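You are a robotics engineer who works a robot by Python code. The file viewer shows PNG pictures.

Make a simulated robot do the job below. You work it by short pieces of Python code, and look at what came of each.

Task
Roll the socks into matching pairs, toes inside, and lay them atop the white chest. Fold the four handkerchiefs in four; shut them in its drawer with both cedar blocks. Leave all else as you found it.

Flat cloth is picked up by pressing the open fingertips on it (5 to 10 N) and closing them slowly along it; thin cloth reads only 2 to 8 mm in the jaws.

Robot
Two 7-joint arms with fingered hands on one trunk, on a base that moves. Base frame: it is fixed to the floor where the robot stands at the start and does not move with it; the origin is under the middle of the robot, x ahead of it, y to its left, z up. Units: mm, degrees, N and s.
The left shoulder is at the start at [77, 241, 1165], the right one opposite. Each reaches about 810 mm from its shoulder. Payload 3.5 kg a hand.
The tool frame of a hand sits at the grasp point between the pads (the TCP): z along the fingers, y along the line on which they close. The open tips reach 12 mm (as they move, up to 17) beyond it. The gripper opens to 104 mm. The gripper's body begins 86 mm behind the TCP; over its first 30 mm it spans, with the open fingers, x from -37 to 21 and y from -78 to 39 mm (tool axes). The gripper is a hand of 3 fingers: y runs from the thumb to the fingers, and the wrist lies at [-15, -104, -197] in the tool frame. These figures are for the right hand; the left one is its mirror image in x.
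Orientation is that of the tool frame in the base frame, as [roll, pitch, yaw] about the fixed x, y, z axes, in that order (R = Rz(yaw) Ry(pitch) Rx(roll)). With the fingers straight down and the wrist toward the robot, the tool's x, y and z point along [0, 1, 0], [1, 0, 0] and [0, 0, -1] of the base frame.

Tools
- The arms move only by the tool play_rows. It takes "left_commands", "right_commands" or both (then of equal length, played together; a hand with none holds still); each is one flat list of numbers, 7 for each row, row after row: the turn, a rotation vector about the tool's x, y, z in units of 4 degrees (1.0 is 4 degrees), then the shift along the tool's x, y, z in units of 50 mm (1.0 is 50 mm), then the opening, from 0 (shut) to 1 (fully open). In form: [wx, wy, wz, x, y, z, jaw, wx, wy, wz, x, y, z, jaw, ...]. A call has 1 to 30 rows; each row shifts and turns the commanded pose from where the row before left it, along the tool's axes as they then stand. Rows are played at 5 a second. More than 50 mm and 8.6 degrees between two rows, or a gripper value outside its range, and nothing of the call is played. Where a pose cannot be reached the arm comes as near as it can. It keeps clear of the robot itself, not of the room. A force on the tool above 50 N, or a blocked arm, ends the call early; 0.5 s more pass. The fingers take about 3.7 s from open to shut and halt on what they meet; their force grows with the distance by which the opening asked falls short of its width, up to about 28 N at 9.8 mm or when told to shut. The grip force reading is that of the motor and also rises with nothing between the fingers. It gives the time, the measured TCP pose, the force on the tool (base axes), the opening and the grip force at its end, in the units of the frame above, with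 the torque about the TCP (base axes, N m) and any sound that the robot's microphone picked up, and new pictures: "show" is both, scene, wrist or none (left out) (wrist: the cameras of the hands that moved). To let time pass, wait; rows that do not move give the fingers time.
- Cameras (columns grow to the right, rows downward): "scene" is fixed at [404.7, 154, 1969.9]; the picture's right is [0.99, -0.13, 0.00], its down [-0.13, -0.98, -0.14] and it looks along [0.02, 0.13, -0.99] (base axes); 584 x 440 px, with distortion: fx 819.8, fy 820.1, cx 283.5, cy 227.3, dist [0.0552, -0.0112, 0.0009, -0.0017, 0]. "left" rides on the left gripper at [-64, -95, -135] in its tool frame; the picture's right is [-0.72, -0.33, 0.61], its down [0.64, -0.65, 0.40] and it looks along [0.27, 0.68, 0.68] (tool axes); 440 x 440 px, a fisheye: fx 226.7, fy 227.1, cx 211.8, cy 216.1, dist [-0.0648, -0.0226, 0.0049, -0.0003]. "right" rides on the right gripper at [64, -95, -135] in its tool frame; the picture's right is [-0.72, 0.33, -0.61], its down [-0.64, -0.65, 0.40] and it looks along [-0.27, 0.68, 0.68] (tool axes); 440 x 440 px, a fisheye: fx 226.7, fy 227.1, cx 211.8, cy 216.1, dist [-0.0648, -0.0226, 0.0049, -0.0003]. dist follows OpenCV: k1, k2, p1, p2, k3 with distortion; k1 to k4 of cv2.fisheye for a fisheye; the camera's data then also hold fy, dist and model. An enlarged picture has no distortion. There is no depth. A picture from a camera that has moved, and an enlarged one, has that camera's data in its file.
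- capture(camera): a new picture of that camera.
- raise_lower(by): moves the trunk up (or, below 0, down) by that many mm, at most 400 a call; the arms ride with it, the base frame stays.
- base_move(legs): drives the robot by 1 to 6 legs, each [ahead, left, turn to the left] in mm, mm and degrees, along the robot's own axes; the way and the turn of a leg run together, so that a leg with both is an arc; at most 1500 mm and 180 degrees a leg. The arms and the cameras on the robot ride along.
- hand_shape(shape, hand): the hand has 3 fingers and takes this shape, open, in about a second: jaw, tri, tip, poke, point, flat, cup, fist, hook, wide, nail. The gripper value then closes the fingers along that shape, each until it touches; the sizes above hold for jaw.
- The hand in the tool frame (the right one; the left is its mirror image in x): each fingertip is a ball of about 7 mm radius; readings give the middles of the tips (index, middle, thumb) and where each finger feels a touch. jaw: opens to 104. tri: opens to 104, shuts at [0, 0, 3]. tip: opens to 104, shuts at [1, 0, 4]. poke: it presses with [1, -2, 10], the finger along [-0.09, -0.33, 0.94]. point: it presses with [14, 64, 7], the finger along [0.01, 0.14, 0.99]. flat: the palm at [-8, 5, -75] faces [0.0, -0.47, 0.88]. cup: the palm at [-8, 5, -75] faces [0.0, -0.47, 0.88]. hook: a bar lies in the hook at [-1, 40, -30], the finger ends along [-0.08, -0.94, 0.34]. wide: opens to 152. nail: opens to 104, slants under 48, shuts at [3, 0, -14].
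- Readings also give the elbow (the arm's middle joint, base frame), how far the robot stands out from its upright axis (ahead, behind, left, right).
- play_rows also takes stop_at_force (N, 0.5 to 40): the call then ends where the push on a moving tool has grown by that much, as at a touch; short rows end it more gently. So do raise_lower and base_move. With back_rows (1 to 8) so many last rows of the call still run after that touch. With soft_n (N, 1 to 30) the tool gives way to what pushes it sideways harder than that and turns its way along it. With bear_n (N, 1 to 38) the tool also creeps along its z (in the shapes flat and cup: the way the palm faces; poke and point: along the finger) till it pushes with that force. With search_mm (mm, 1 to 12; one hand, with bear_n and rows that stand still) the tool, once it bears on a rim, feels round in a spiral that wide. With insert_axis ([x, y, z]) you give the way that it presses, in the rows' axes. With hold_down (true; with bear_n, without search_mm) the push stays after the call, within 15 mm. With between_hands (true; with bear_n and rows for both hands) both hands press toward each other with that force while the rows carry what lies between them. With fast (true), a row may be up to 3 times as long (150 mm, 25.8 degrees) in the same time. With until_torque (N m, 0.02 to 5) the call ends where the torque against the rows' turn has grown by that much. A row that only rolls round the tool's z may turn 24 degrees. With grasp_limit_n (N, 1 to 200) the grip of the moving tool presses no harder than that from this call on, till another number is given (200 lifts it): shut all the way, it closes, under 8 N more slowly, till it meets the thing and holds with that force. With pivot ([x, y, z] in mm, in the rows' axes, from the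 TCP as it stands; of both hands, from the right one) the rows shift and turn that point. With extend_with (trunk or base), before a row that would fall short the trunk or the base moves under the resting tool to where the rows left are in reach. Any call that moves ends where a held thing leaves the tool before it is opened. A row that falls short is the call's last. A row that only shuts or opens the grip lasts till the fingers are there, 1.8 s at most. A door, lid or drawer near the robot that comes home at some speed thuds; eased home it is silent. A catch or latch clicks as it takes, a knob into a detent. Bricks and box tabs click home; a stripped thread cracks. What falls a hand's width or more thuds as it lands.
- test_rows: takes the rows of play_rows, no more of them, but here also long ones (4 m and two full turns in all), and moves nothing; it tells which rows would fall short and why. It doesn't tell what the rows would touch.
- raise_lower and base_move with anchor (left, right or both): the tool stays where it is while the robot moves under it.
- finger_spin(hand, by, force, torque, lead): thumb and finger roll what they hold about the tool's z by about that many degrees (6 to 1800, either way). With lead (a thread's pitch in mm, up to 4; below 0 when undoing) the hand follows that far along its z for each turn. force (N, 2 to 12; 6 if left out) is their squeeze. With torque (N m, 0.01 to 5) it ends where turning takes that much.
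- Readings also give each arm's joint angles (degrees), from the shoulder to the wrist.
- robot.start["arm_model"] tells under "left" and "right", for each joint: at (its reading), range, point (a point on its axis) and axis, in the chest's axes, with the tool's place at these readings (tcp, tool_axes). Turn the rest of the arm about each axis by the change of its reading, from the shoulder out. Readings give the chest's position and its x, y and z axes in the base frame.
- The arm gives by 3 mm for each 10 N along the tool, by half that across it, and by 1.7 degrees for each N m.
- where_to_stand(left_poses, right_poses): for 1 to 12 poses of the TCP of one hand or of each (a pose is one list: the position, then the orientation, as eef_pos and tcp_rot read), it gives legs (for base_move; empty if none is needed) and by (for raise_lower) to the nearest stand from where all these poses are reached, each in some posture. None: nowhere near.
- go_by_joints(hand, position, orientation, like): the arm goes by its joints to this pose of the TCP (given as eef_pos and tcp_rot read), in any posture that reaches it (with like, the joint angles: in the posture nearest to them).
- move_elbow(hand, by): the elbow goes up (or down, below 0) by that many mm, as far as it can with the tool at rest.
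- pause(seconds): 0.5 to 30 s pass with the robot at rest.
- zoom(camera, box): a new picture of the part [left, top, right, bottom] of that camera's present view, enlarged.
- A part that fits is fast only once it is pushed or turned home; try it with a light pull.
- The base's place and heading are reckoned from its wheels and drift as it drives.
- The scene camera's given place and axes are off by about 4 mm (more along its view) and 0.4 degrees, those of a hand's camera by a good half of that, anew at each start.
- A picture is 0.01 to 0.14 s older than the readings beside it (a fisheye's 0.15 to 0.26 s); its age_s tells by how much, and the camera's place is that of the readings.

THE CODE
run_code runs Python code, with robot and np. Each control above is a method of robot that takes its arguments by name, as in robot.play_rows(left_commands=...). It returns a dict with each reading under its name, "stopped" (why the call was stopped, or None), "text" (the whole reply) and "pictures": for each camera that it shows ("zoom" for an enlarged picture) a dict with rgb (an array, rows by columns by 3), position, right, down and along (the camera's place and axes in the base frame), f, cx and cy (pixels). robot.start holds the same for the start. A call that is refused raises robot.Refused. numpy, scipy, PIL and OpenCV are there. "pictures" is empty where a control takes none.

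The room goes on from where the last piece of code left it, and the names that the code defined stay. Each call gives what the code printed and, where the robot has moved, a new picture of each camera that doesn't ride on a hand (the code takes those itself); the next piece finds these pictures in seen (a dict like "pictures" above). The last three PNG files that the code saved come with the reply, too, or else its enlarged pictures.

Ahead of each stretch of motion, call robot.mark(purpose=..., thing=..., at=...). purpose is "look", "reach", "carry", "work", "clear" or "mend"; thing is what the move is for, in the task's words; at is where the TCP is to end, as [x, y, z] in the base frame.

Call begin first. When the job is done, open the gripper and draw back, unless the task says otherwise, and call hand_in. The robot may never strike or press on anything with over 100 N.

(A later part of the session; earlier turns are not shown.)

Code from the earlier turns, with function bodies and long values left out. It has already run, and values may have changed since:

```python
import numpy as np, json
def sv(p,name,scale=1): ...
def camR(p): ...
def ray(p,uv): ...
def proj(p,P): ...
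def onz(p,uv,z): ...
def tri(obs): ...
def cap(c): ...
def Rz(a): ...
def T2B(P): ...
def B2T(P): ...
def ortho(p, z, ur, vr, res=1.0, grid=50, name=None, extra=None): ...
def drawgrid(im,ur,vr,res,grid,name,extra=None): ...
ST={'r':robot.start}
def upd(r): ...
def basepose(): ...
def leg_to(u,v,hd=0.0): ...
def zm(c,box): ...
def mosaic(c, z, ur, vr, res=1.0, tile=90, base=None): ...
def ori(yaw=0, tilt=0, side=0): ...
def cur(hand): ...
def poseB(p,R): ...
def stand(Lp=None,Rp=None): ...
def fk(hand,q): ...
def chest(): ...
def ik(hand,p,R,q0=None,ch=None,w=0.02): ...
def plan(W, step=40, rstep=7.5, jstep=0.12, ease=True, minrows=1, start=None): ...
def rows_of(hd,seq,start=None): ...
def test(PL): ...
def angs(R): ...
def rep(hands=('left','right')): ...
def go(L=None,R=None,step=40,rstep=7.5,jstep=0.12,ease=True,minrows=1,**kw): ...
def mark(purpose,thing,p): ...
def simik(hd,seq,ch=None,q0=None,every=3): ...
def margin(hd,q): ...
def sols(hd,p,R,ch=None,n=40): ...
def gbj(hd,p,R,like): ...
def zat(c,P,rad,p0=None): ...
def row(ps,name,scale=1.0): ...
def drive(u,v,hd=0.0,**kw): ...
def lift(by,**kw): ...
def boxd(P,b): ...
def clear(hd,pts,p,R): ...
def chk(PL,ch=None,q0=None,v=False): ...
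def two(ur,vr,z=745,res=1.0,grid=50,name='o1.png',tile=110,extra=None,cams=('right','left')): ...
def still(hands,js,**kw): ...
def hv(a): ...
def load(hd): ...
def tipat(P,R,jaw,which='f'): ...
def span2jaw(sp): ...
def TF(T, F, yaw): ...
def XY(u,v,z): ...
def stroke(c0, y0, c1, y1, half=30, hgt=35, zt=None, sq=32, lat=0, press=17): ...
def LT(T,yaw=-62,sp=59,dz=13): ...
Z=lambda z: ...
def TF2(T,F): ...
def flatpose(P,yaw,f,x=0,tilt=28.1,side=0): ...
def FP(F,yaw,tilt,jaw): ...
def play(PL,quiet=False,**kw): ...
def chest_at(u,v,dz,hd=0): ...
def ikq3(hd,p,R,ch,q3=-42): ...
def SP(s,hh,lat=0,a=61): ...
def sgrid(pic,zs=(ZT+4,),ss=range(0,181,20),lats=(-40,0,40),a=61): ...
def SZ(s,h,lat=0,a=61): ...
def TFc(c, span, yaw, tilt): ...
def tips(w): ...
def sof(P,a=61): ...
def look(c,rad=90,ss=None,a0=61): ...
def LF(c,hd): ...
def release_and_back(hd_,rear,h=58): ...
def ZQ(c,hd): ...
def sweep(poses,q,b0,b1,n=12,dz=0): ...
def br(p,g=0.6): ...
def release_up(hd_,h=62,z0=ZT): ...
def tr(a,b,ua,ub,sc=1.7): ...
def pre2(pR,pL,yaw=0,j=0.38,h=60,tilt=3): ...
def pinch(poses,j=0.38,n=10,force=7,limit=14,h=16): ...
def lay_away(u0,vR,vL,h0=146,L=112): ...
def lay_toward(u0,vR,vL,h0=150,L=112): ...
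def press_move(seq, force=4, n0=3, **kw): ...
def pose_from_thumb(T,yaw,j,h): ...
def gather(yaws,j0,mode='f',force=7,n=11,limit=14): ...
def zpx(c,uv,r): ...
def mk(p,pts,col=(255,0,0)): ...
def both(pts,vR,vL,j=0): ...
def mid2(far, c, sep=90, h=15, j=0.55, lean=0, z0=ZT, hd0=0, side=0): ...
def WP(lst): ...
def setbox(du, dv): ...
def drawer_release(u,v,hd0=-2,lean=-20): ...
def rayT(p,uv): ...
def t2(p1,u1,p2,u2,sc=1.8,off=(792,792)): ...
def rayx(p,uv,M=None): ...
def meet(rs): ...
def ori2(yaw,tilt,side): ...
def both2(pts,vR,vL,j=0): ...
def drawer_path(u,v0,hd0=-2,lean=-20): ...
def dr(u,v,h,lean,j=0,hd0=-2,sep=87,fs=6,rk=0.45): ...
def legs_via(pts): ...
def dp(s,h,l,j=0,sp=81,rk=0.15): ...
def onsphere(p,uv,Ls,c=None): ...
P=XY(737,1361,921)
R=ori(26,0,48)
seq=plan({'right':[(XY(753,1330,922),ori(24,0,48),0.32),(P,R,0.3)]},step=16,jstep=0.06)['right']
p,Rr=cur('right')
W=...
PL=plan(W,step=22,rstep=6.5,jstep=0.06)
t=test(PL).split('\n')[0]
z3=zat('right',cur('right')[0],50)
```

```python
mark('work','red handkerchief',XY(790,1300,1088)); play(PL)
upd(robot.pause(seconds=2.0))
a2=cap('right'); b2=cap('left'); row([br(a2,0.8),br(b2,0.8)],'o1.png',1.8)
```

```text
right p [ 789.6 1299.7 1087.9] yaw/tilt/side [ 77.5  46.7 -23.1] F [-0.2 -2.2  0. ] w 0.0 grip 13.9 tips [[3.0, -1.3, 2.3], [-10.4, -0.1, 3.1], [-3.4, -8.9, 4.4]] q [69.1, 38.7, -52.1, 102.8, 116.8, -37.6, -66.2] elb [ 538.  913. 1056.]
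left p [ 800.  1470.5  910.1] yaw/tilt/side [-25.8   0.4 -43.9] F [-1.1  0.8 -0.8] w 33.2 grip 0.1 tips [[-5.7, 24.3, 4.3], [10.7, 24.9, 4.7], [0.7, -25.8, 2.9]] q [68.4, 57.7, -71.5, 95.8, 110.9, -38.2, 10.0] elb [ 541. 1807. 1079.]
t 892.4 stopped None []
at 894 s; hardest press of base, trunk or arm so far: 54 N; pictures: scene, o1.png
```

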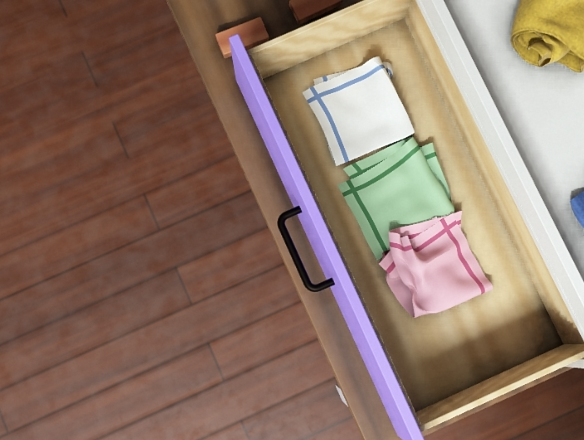

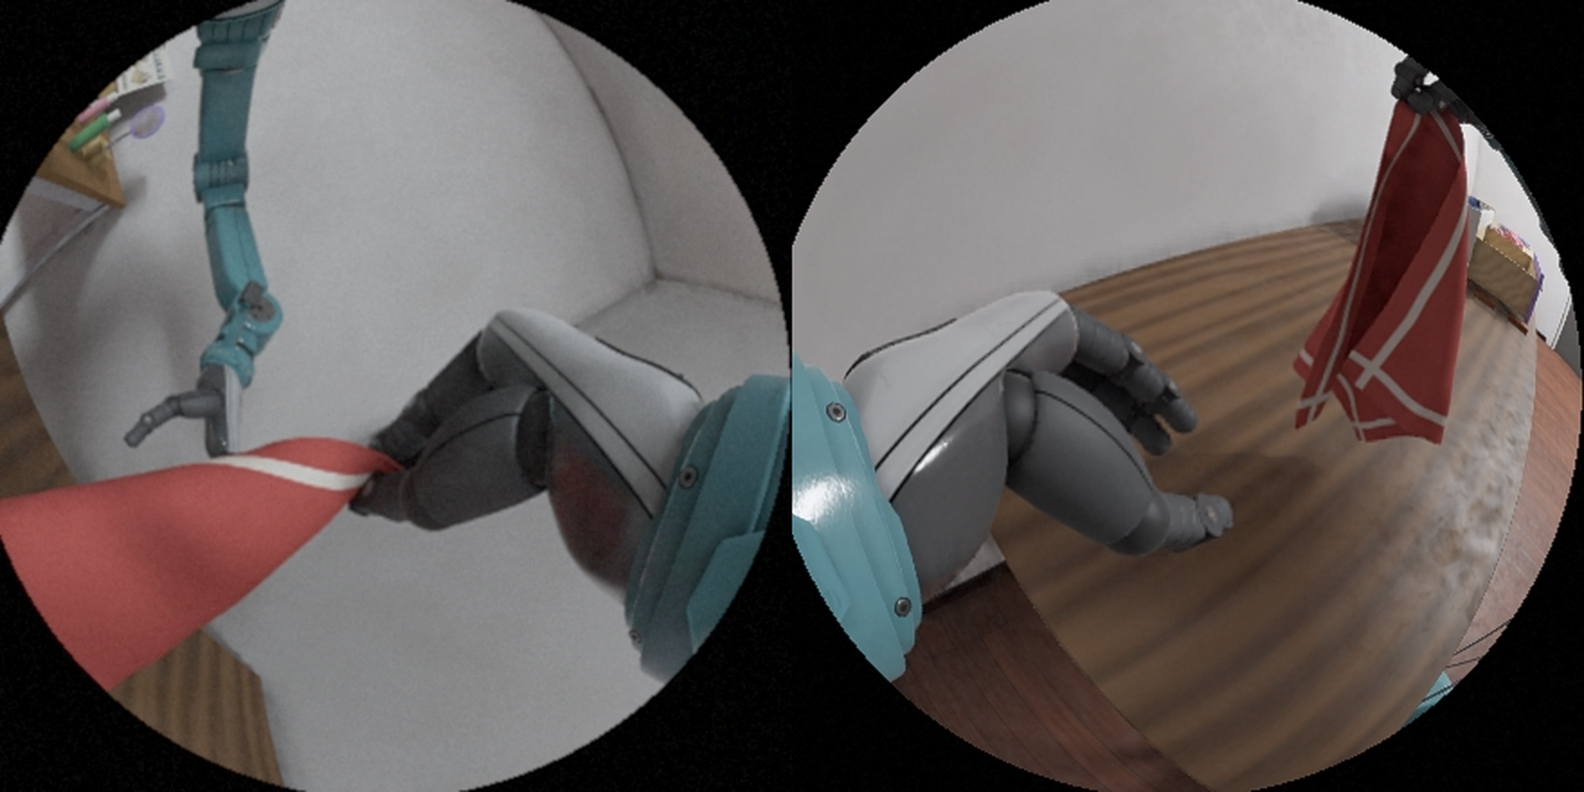

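```python
z1=zpx('left',((1375-792)/1.8,370/1.8),50); z4=zpx('left',((1425-792)/1.8,130/1.8),40); row([br(z1,0.6),br(z4,0.6)],'o1.png',1.8)
pr=cur('right')[0]
print('A cross',onsphere(b2,((1372-792)/1.8,366/1.8),(190,200,210,220),pr))
print('A tip',onsphere(b2,((1345-792)/1.8,378/1.8),(215,225,235,245),pr))
print('B tip',onsphere(b2,((1296-792)/1.8,428/1.8),(230,240,250),pr))
print(B2T(b2['position']).round(0))
```

```text
A cross [array([ 773., 1307.,  899.]), array([ 776., 1290.,  889.]), array([ 778., 1275.,  879.]), array([ 780., 1262.,  871.])]
A tip [array([ 790., 1300.,  873.]), array([ 793., 1287.,  863.]), array([ 796., 1274.,  854.]), array([ 799., 1263.,  846.])]
B tip [array([ 792., 1372.,  869.]), array([ 796., 1357.,  855.]), array([ 800., 1344.,  842.])]
[ 734. 1554. 1052.]
at 895 s; hardest press of base, trunk or arm so far: 54 N; pictures: o1.png
```

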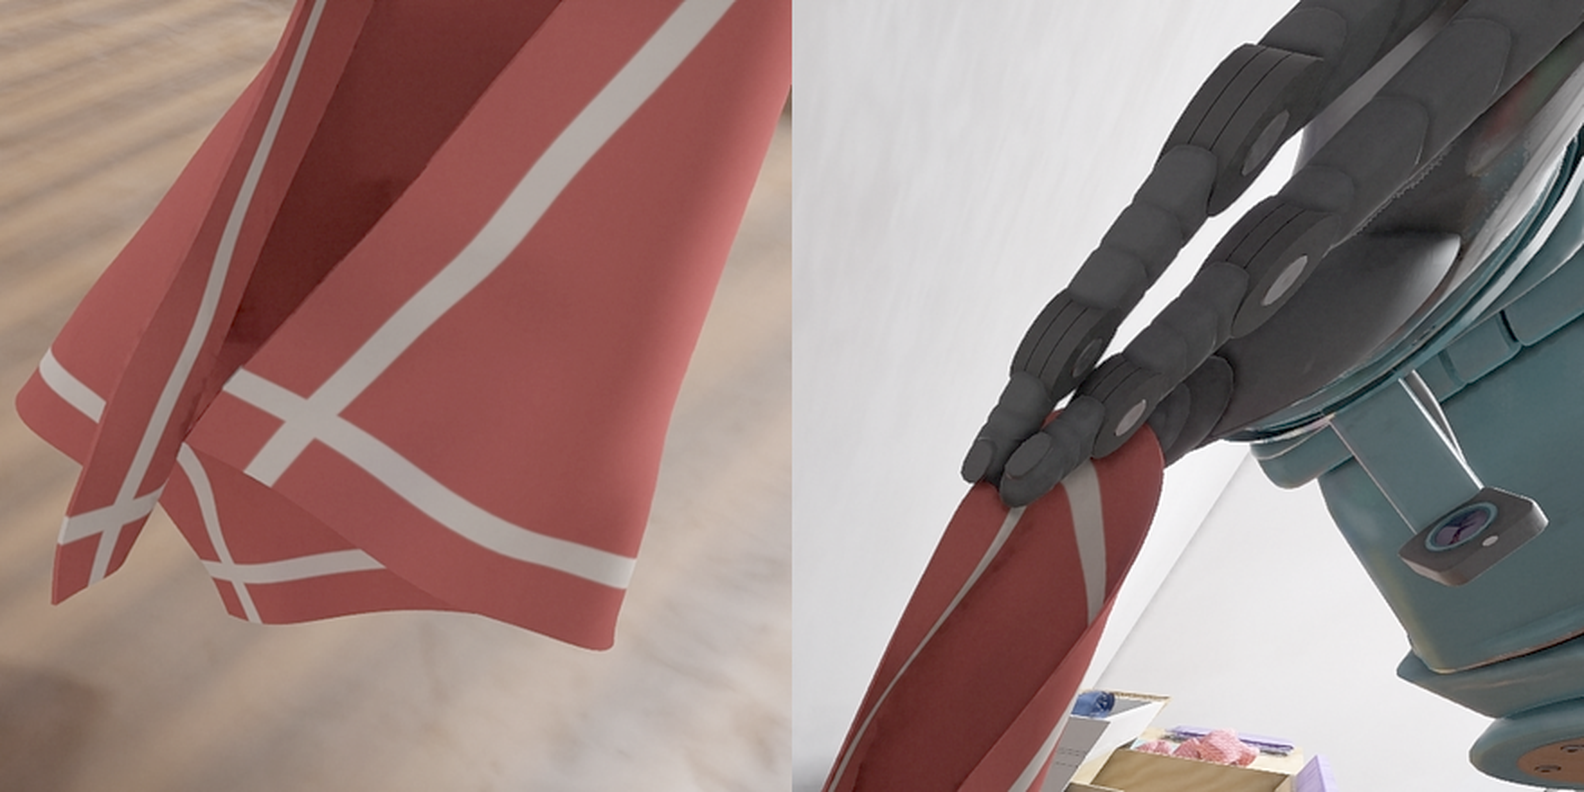

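```python
W={'right':[(XY(790,1305,1090),ori2(104,58,-40),0)],'left':[(XY(755,1445,905),ori(-5,0,-46),0.32)]}
PL=plan(W,step=14,rstep=4,jstep=0.06); chk(PL); t=test(PL).split('\n')[0]; print(t)
if t.startswith('every'):
    mark('reach','red handkerchief',XY(740,1330,905)); play(PL); upd(robot.pause(seconds=2.5))
    b2=cap('left'); z1=zat('left',XY(760,1320,890),85); row([br(b2,0.7),br(z1,0.6)],'o1.png',1.8)
```

```text
right rows 6 ikerr 0.0 jmargin 38 clear ('fore-table', 189, 5) q [ 52.  33. -40. 103. 126. -33. -82.] elb [512. 937. 989.]
left rows 6 ikerr 0.0 jmargin 22 clear ('hand-table', 184, 5) q [ 55.  64. -66. 122.  49. -31.  80.] elb [ 499. 1830. 1065.]
every row is in reach
right p [ 790.4 1304.3 1089.4] yaw/tilt/side [ 68.6  64.5 -19.8] F [-0.7 -3.  -0.4] w 0.0 grip 13.4 tips [[3.0, -1.3, 2.3], [-10.4, -0.1, 3.1], [-3.5, -9.8, 4.1]] q [52.0, 32.7, -39.3, 102.9, 126.0, -33.3, -82.5] elb [511. 938. 988.]
left p [ 755.2 1444.   906. ] yaw/tilt/side [ -4.2  -0.7 -45.8] F [-0.8  0.9 -0.8] w 32.5 grip 0.1 tips [[-5.6, 22.4, 4.0], [10.9, 24.4, 3.1], [0.7, -25.8, 2.9]] q [61.9, 64.6, -74.1, 122.0, 46.5, -29.3, 85.3] elb [ 507. 1830. 1079.]
t 896.7 stopped None []
at 899 s; hardest press of base, trunk or arm so far: 54 N; pictures: scene, o1.png
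```

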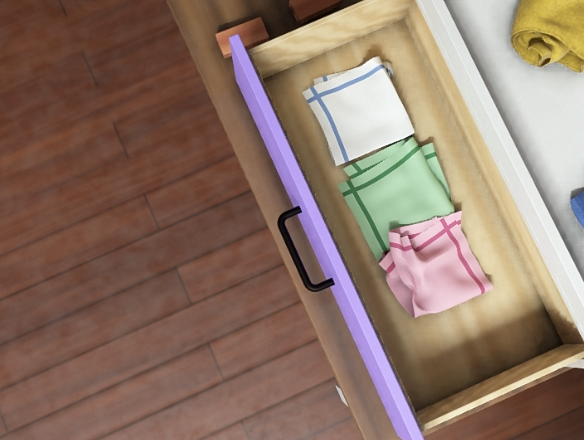

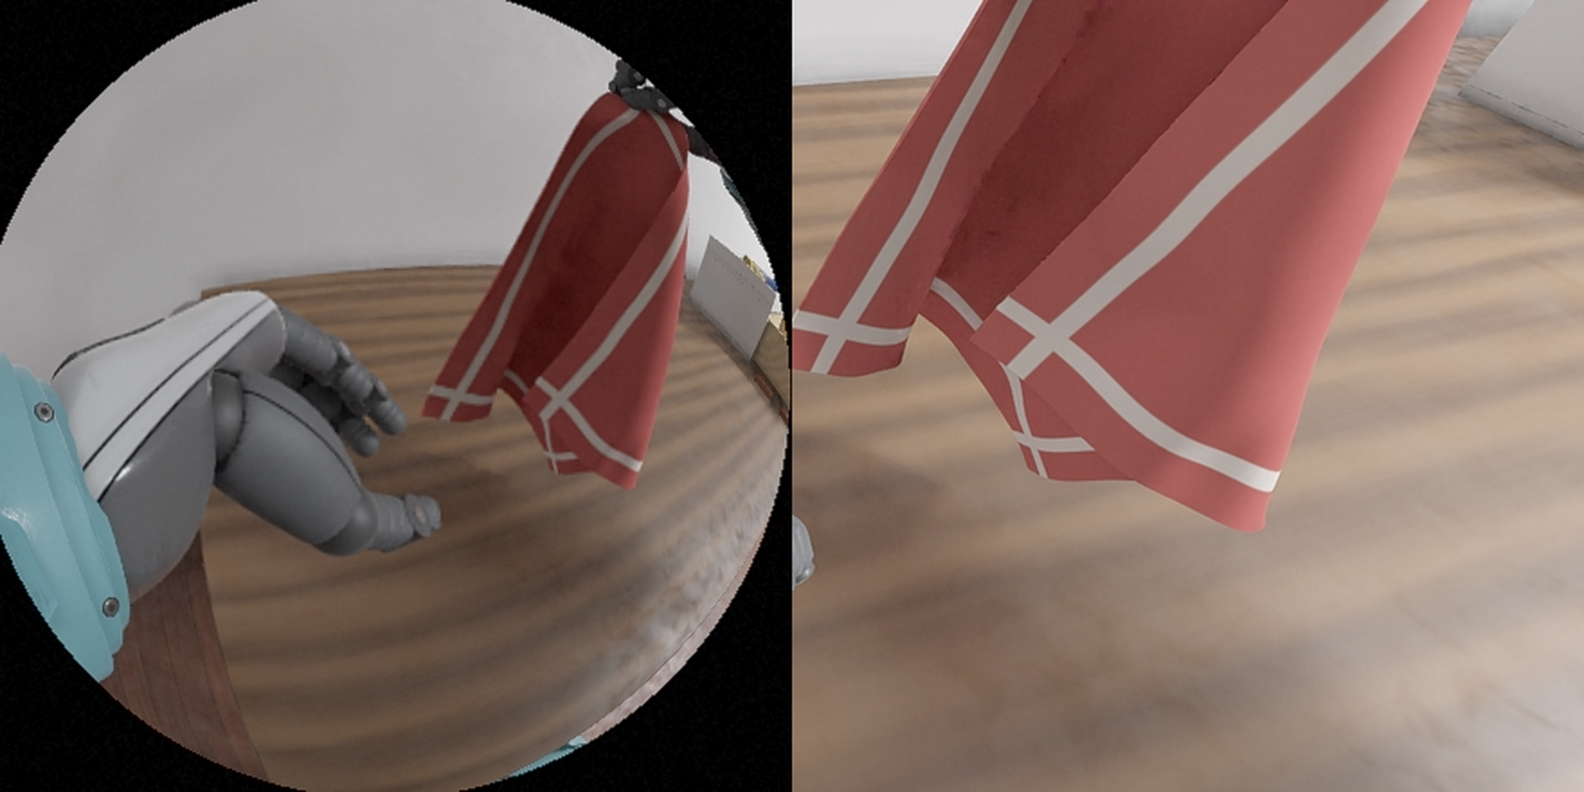

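```python
pr=cur('right')[0]
print('A cross',onsphere(z1,((1053-792)/1.8,333/1.8),(180,190,200,210),pr))
print('A tip',onsphere(z1,((972-792)/1.8,340/1.8),(200,210,220,230),pr))
print('A hem',onsphere(z1,((1262-792)/1.8,530/1.8),(235,245,255),pr))
print('B cross',onsphere(z1,((843-792)/1.8,330/1.8),(200,210,220),pr))
a2=cap('right'); row([br(a2,0.8)],'o1.png',1.8)
```

```text
A cross [array([ 753., 1346.,  918.]), array([ 764., 1326.,  903.]), array([ 772., 1312.,  890.]), array([ 779., 1299.,  880.])]
A tip [array([ 776., 1345.,  894.]), array([ 785., 1332.,  882.]), array([ 793., 1320.,  870.]), array([ 801., 1309.,  860.])]
A hem [array([ 697., 1293.,  874.]), array([ 699., 1280.,  864.]), array([ 701., 1268.,  854.])]
B cross [array([ 778., 1398.,  913.]), array([ 793., 1383.,  895.]), array([ 804., 1372.,  881.])]
at 902 s; hardest press of base, trunk or arm so far: 54 N; pictures: o1.png
```

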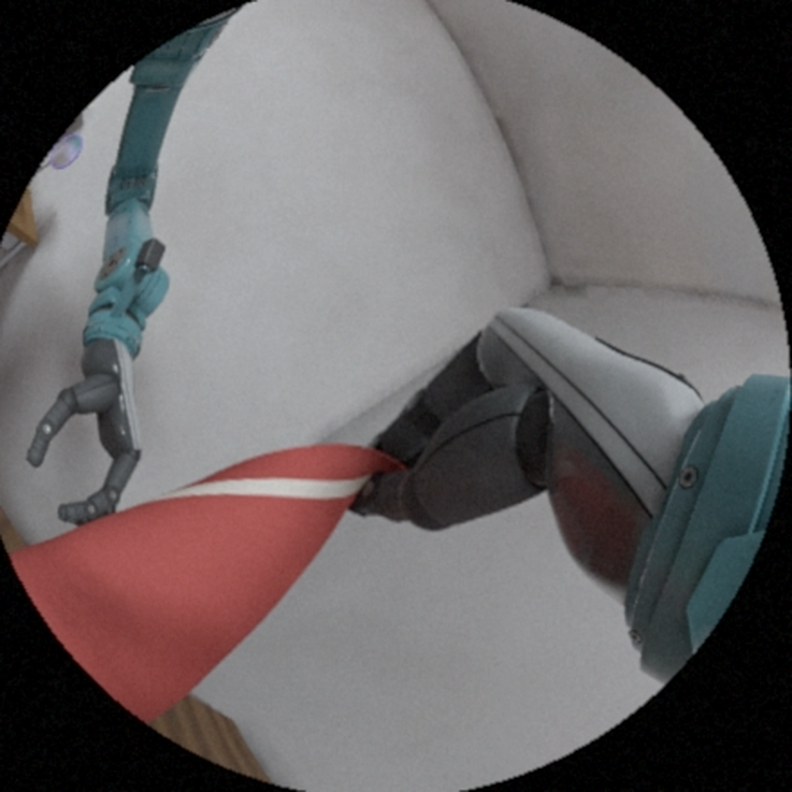

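```python
W={'right':[(XY(790,1305,1090),ori2(100,52,-4),0)],'left':[(XY(745,1445,915),ori(0,0,-46),0.32)]}
PL=plan(W,step=14,rstep=5,jstep=0.06); chk(PL); t=test(PL).split('\n')[0]; print(t)
if t.startswith('every'):
    play(PL); upd(robot.pause(seconds=2.5))
    b2=cap('left'); z1=zat('left',XY(750,1320,900),85); row([br(b2,0.7),br(z1,0.6)],'o1.png',1.8)
```

```text
right rows 8 ikerr 0.0 jmargin 27 clear ('fore-table', 194, 0) q [ 72.  23. -47.  72. 137. -70. -72.] elb [ 582.  981. 1055.]
left rows 8 ikerr 0.0 jmargin 16 clear ('hand-table', 186, 0) q [ 57.  66. -69. 128.  35. -35.  97.] elb [ 496. 1835. 1074.]
every row is in reach
right p [ 788.9 1305.2 1090.1] yaw/tilt/side [96.6 51.7 -2.6] F [-0.2 -2.2 -0.5] w 0.0 grip 14.0 tips [[3.0, -1.3, 2.3], [-10.4, -0.1, 3.1], [-3.5, -9.8, 4.1]] q [72.6, 24.0, -47.6, 72.5, 136.7, -69.0, -71.7] elb [ 582.  977. 1056.]
left p [ 745.6 1445.3  915. ] yaw/tilt/side [ -0.3   0.3 -46. ] F [-0.6  1.1 -0.6] w 32.5 grip 0.1 tips [[-5.6, 22.4, 4.0], [10.9, 24.4, 3.1], [0.7, -25.8, 2.9]] q [56.7, 65.9, -69.0, 127.9, 35.5, -34.7, 96.9] elb [ 496. 1834. 1074.]
t 903.6 stopped None []
at 906 s; hardest press of base, trunk or arm so far: 54 N; pictures: scene, o1.png
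```

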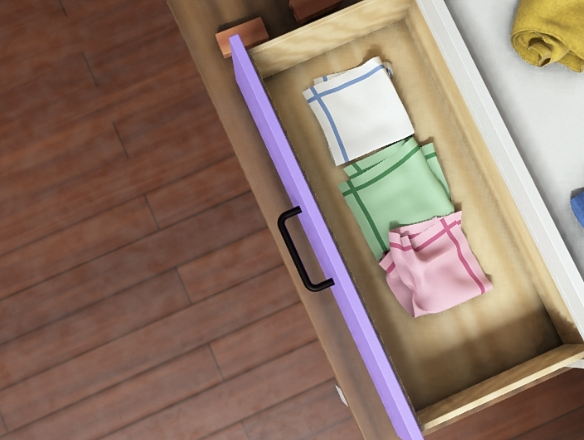

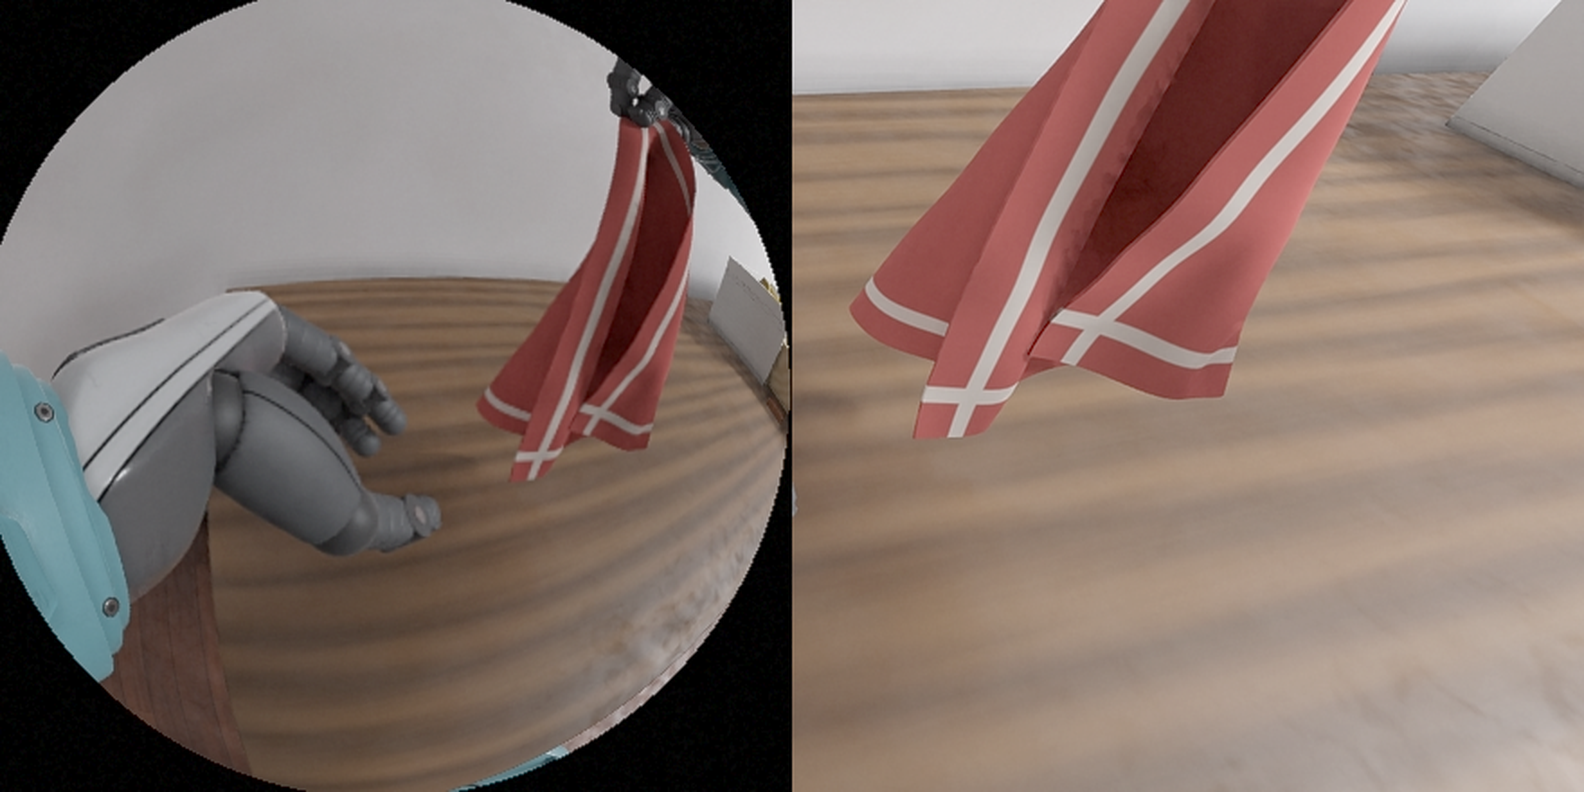

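```python
pr=cur('right')[0]
print('A cross',onsphere(z1,((1100-792)/1.8,328/1.8),(180,190,200,210),pr))
print('A tip',onsphere(z1,((1030-792)/1.8,355/1.8),(200,210,220,230),pr))
print('A hem',onsphere(z1,((1225-792)/1.8,396/1.8),(235,245,255),pr))
print('B cross',onsphere(z1,((968-792)/1.8,396/1.8),(200,210,220),pr))
a2=cap('right'); z2=zat('left',XY(750,1320,900),45); row([br(a2,0.8),br(z2,0.55)],'o1.png',1.8)
```

```text
A cross [array([ 742., 1314.,  917.]), array([ 750., 1297.,  904.]), array([ 757., 1284.,  894.]), array([ 763., 1271.,  885.])]
A tip [array([ 752., 1321.,  894.]), array([ 760., 1308.,  882.]), array([ 766., 1296.,  872.]), array([ 773., 1285.,  862.])]
A hem [array([ 727., 1236.,  874.]), array([ 730., 1225.,  866.]), array([ 733., 1214.,  859.])]
B cross [array([ 735., 1367.,  908.]), array([ 745., 1351.,  890.]), array([ 753., 1338.,  876.])]
at 909 s; hardest press of base, trunk or arm so far: 54 N; pictures: o1.png
```

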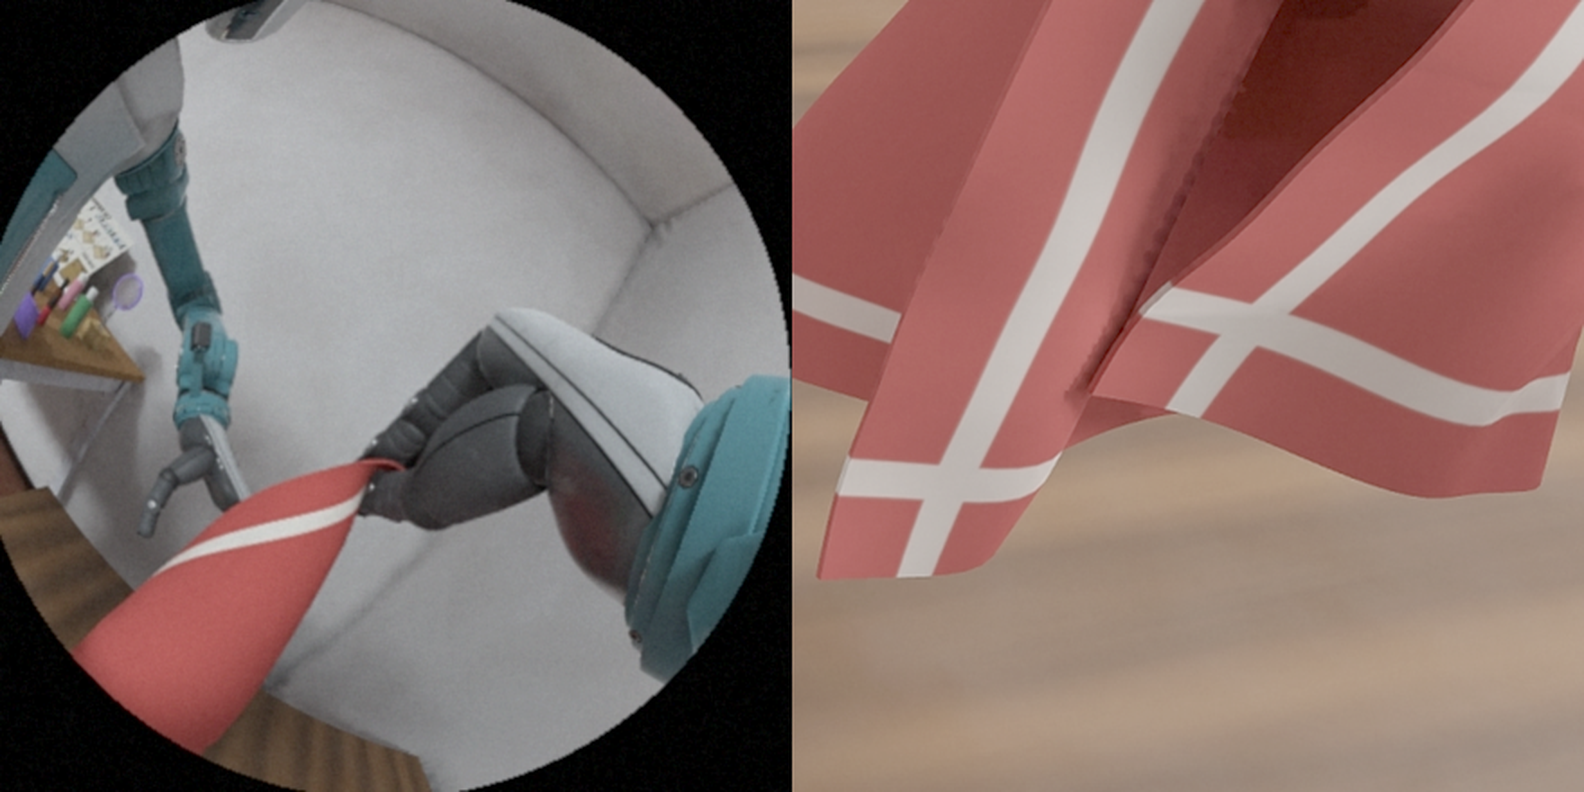

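```python
for t_,s_ in ((72,-48),(66,-48)):
    W={'right':[(XY(790,1305,1090),ori2(104,t_,s_),0)]}
    PL=plan(W,step=14,rstep=5.5,jstep=0.06); chk(PL); t=test(PL).split('\n')[0]; print(t)
    if t.startswith('every'): break
if t.startswith('every'):
    play(PL); upd(robot.pause(seconds=2.5))
    b2=cap('left'); z1=zat('left',XY(760,1330,900),85); row([br(b2,0.7),br(z1,0.6)],'o1.png',1.8)
```

```text
right rows 10 ikerr 0.0 jmargin 28 clear ('fore-table', 132, 9) q [ 38.  25. -30. 106. 130. -26. -93.] elb [474. 976. 932.]
every row is in reach
right p [ 790.5 1305.3 1090.1] yaw/tilt/side [ 57.8  77.9 -12.7] F [-0.5 -3.9 -0.5] w 0.0 grip 14.0 tips [[3.0, -1.3, 2.3], [-10.4, -0.1, 3.1], [-3.5, -9.8, 4.1]] q [38.4, 25.1, -31.3, 105.9, 132.3, -26.0, -94.8] elb [476. 974. 934.]
t 913.5 stopped None []
at 916 s; hardest press of base, trunk or arm so far: 54 N; pictures: scene, o1.png
```

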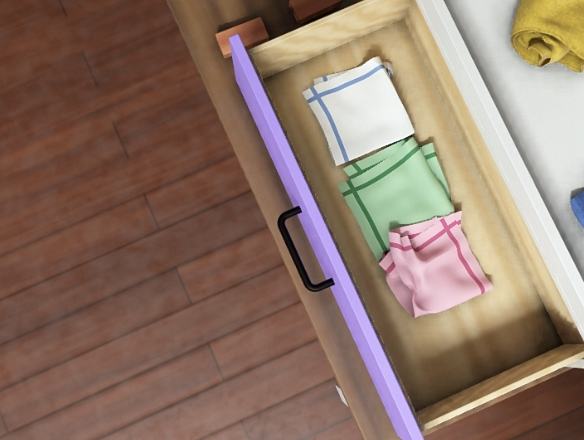

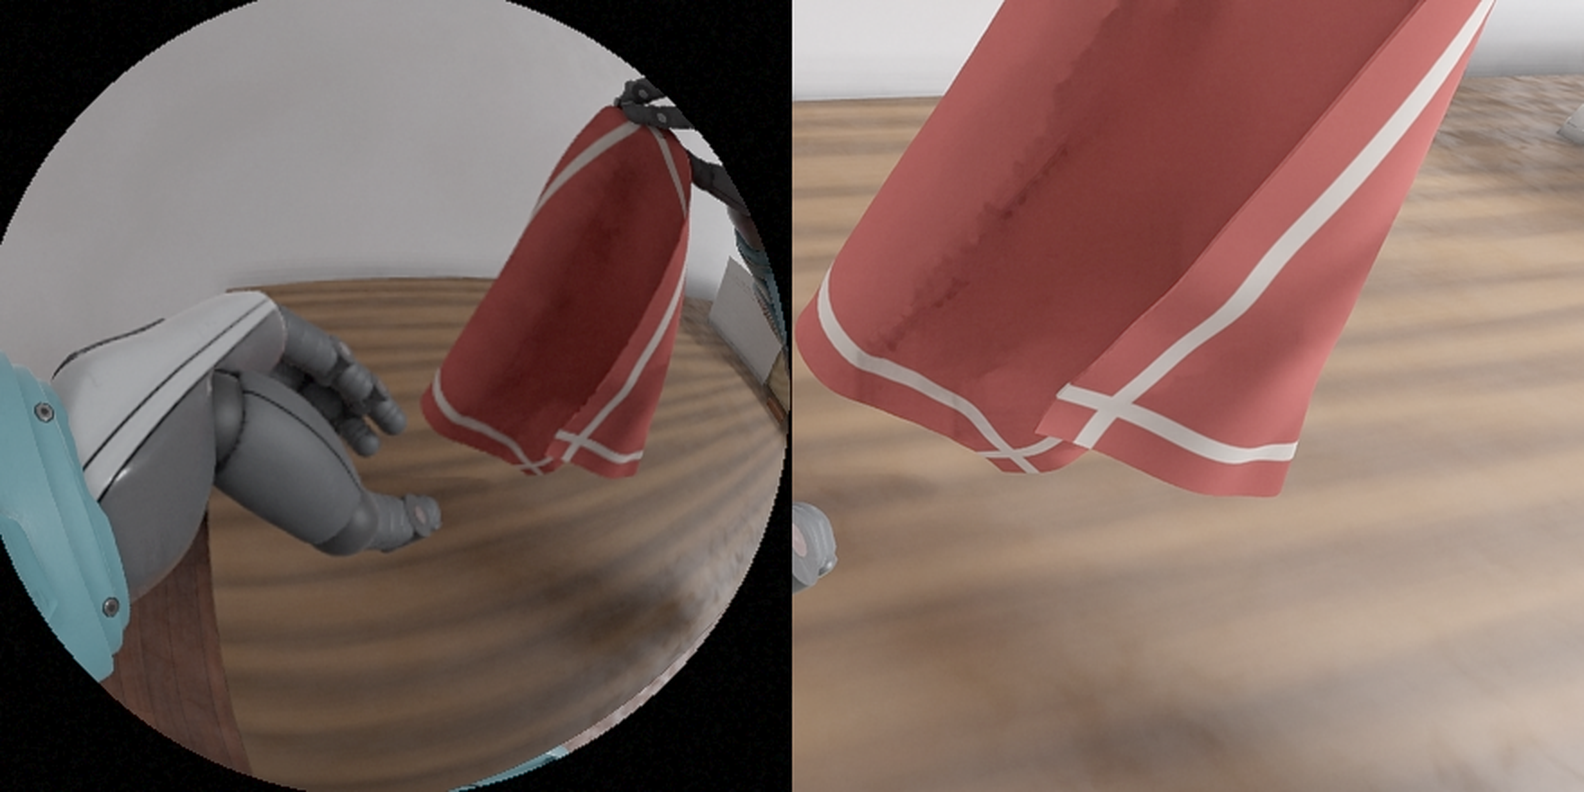

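```python
pr=cur('right')[0]
print('A cross',onsphere(z1,((1108-792)/1.8,408/1.8),(190,200,205,210),pr))
print('A tip',onsphere(z1,((1036-792)/1.8,430/1.8),(210,220,230),pr))
print('A hem',onsphere(z1,((1280-792)/1.8,494/1.8),(235,245,255),pr))
P=onsphere(z1,((1108-792)/1.8,408/1.8),(202,),pr)[0]
R=ori(-20,0,-46)
PL=plan({'left':[(P+65*hv(70)+XY(0,0,4),R,0.32)]},step=18,rstep=6,jstep=0.06); chk(PL); t=test(PL).split('\n')[0]; print(t)
if t.startswith('every'):
    mark('reach','red handkerchief',P); play(PL); b2=cap('left'); z2=zat('left',P,60); row([br(b2,0.7),br(z2,0.6)],'o1.png',1.8)
```

```text
A cross [array([ 734., 1343.,  912.]), array([ 743., 1325.,  897.]), array([ 747., 1318.,  890.]), array([ 750., 1312.,  884.])]
A tip [array([ 746., 1346.,  889.]), array([ 754., 1334.,  875.]), array([ 761., 1322.,  862.])]
A hem [array([ 712., 1267.,  872.]), array([ 715., 1256.,  862.]), array([ 718., 1244.,  853.])]
left rows 5 ikerr 0.0 jmargin 19 clear ('hand-table', 177, 4) q [ 72.  53. -82. 108.  76. -26.  52.] elb [ 561. 1788. 1074.]
every row is in reach
left p [ 765.8 1383.7  898.1] yaw/tilt/side [-19.9  -0.  -46.2] F [-1.2  1.1 -0.8] w 32.5 grip 0.0 tips [[-5.6, 22.4, 4.0], [10.9, 24.4, 3.1], [0.7, -25.8, 2.9]] q [75.6, 52.8, -87.4, 108.6, 76.1, -22.9, 54.2] elb [ 565. 1789. 1085.]
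t 917.9 stopped None []
at 918 s; hardest press of base, trunk or arm so far: 54 N; pictures: scene, o1.png
```

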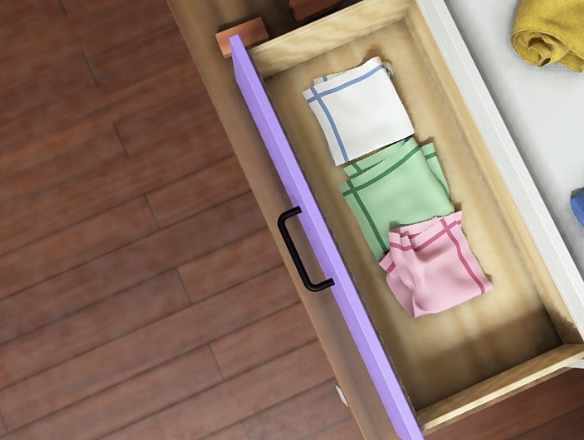

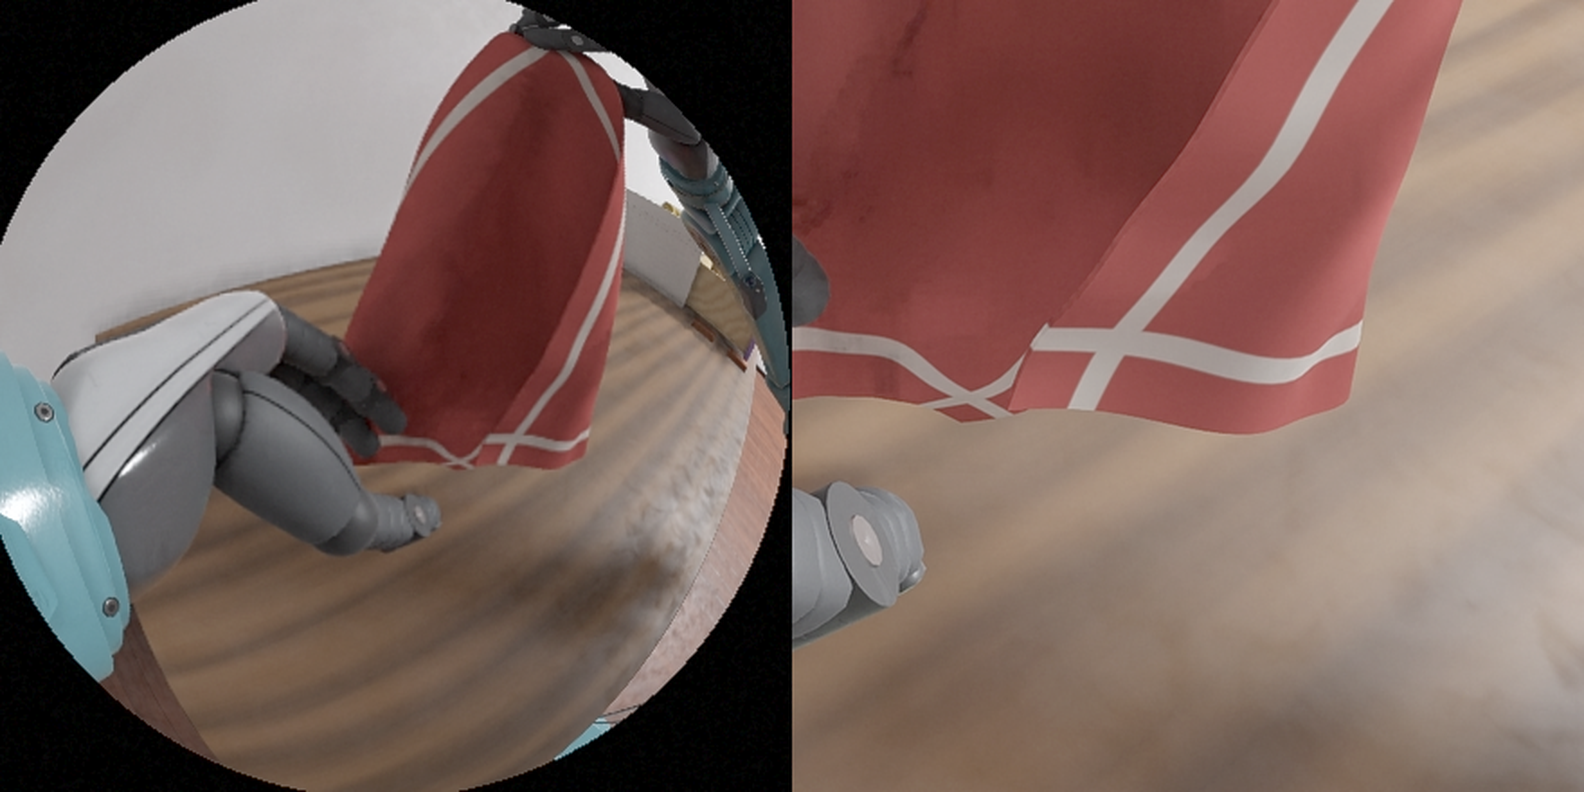

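```python
for nm,u1,u2 in (('tip',(1036,430),(1010,410)),('cross',(1108,408),(1120,342)),('s edge',(1062,392),(1040,338)),('s hem',(1082,446),(1081,409))):
    print(nm,t2(z1,u1,z2,u2))
print(onsphere(z2,((1120-792)/1.8,342/1.8),(195,200,205,210),pr))
```

```text
tip (array([ 750., 1340.,  882.]), array([0., 0.]))
cross (array([ 744., 1323.,  896.]), array([1.2, 1.2]))
s edge (array([ 754., 1332.,  894.]), array([0.4, 0.4]))
s hem (array([ 745., 1322.,  875.]), array([0.3, 0.3]))
[array([ 741., 1328.,  903.]), array([ 743., 1322.,  896.]), array([ 746., 1316.,  890.]), array([ 748., 1310.,  884.])]
at 918 s; hardest press of base, trunk or arm so far: 54 N; pictures: none, as the robot has not moved
```

```python
P=XY(744,1323,898); R=ori(-28,0,-48)
seq=plan({'left':[(XY(760,1352,898),ori(-26,0,-48),0.32),(P,R,0.3)]},step=16,jstep=0.06); chk(seq)
play(seq,quiet=True)
z3=zat('left',P,55); p,Rr=cur('left')
for y in (-8,0,8): print(y,(proj(z3,T2B(p+Rr@np.array([2,y,4])))[0]*1.8).round(0))
row([br(z3,0.6)],'o1.png',1.8)
```

```text
left rows 5 ikerr 0.0 jmargin 37 clear ('hand-table', 175, 1) q [ 76.  44. -88. 105.  82. -24.  47.] elb [ 592. 1751. 1071.]
-8 [417. 412.]
0 [399. 372.]
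8 [383. 334.]
at 920 s; hardest press of base, trunk or arm so far: 54 N; pictures: scene, o1.png
```

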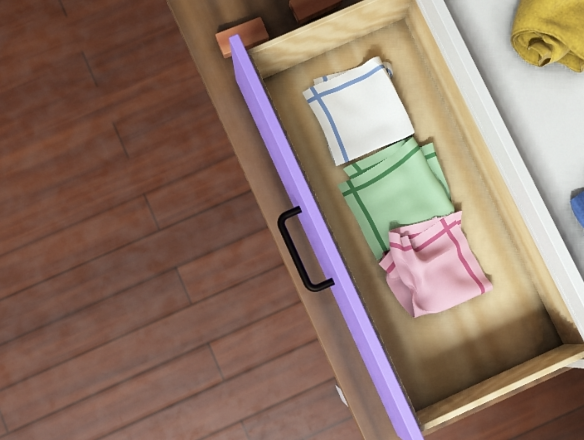

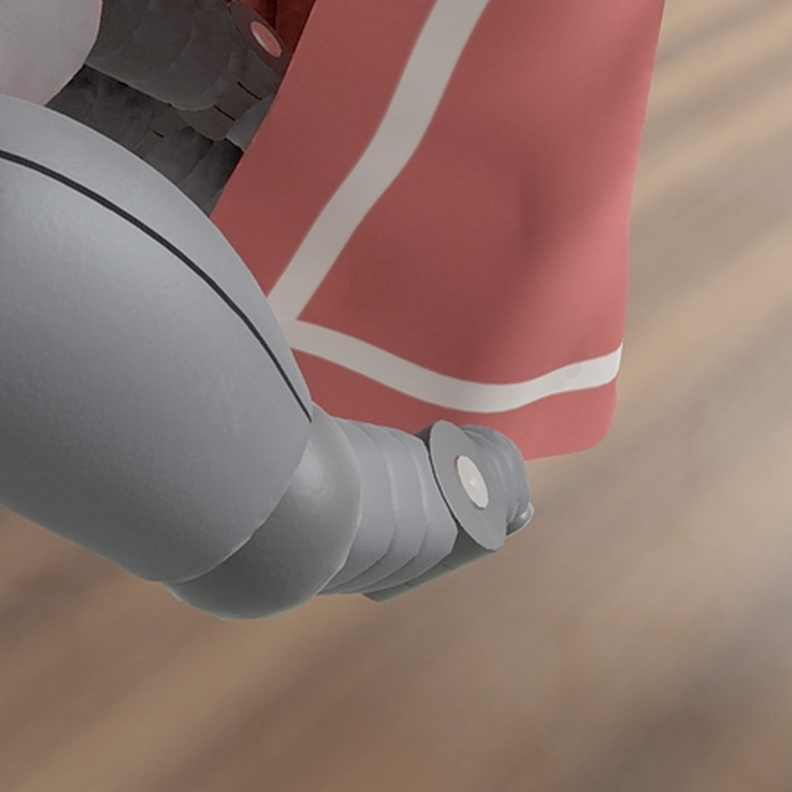

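```python
X,e=t2(z2,(1120,342),z3,(279,326),off=(792,0)); p,Rr=cur('left'); print(X,e,(Rr.T@(X-p)).round(0))
o,d=rayx(z3,np.array((279,326))/1.8)
for y in (-8,0,8,14):
    t_=(y-(Rr.T@(o-p))[1])/(Rr.T@d)[1]; Y=o+t_*d; print(y,Y.round(0),(Rr.T@(Y-p)).round(0),round(np.linalg.norm(Y-pr)))
upd(robot.pause(seconds=0.6)); z4=zat('left',P,55); row([br(z3,0.6),br(z4,0.6)],'o1.png',1.8)
```

```text
[ 733. 1362.  940.] [4.8 4.8] [-12. -28. -50.]
-8 [ 747. 1347.  922.] [ -3.  -8. -34.] 178
0 [ 753. 1341.  912.] [  3.   0. -24.] 186
8 [ 759. 1334.  901.] [  9.   8. -15.] 194
14 [ 763. 1330.  893.] [13. 14. -8.] 200
at 923 s; hardest press of base, trunk or arm so far: 54 N; pictures: scene, o1.png
```

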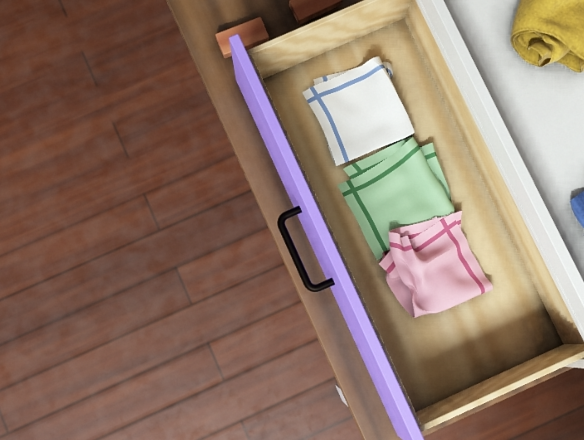

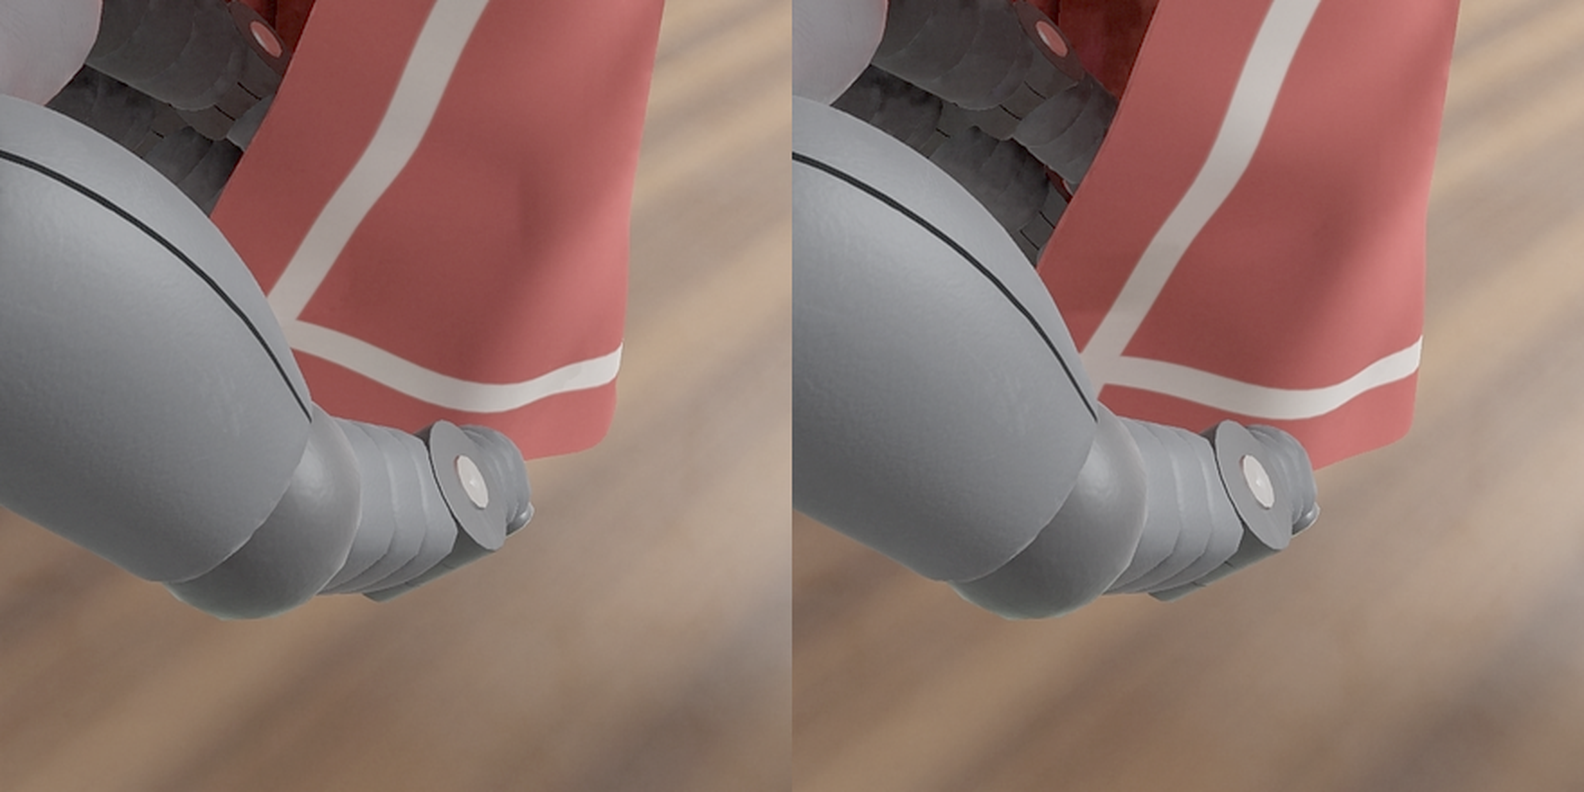

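```python
o,d=rayx(z4,np.array((310,368))/1.8)
for y in (-8,0,8,14):
    t_=(y-(Rr.T@(o-p))[1])/(Rr.T@d)[1]; Y=o+t_*d; print(y,Y.round(0),(Rr.T@(Y-p)).round(0),round(np.linalg.norm(Y-pr)))
P=XY(752,1335,899)
play(plan({'left':[(P,R,0.24)]},step=10,jstep=0.06),quiet=True)
z3=zat('left',P,55); p,Rr=cur('left')
for y in (-8,0,8): print(y,(proj(z3,T2B(p+Rr@np.array([2,y,4])))[0]*1.8).round(0))
row([br(z3,0.6)],'o1.png',1.8)
```

```text
-8 [ 745. 1342.  911.] [  2.  -8. -22.] 188
0 [ 750. 1335.  899.] [  8.  -0. -11.] 197
8 [ 755. 1328.  888.] [14.  8. -1.] 206
14 [ 759. 1323.  879.] [18. 14.  7.] 214
-8 [406. 407.]
0 [389. 366.]
8 [372. 329.]
at 925 s; hardest press of base, trunk or arm so far: 54 N; pictures: scene, o1.png
```

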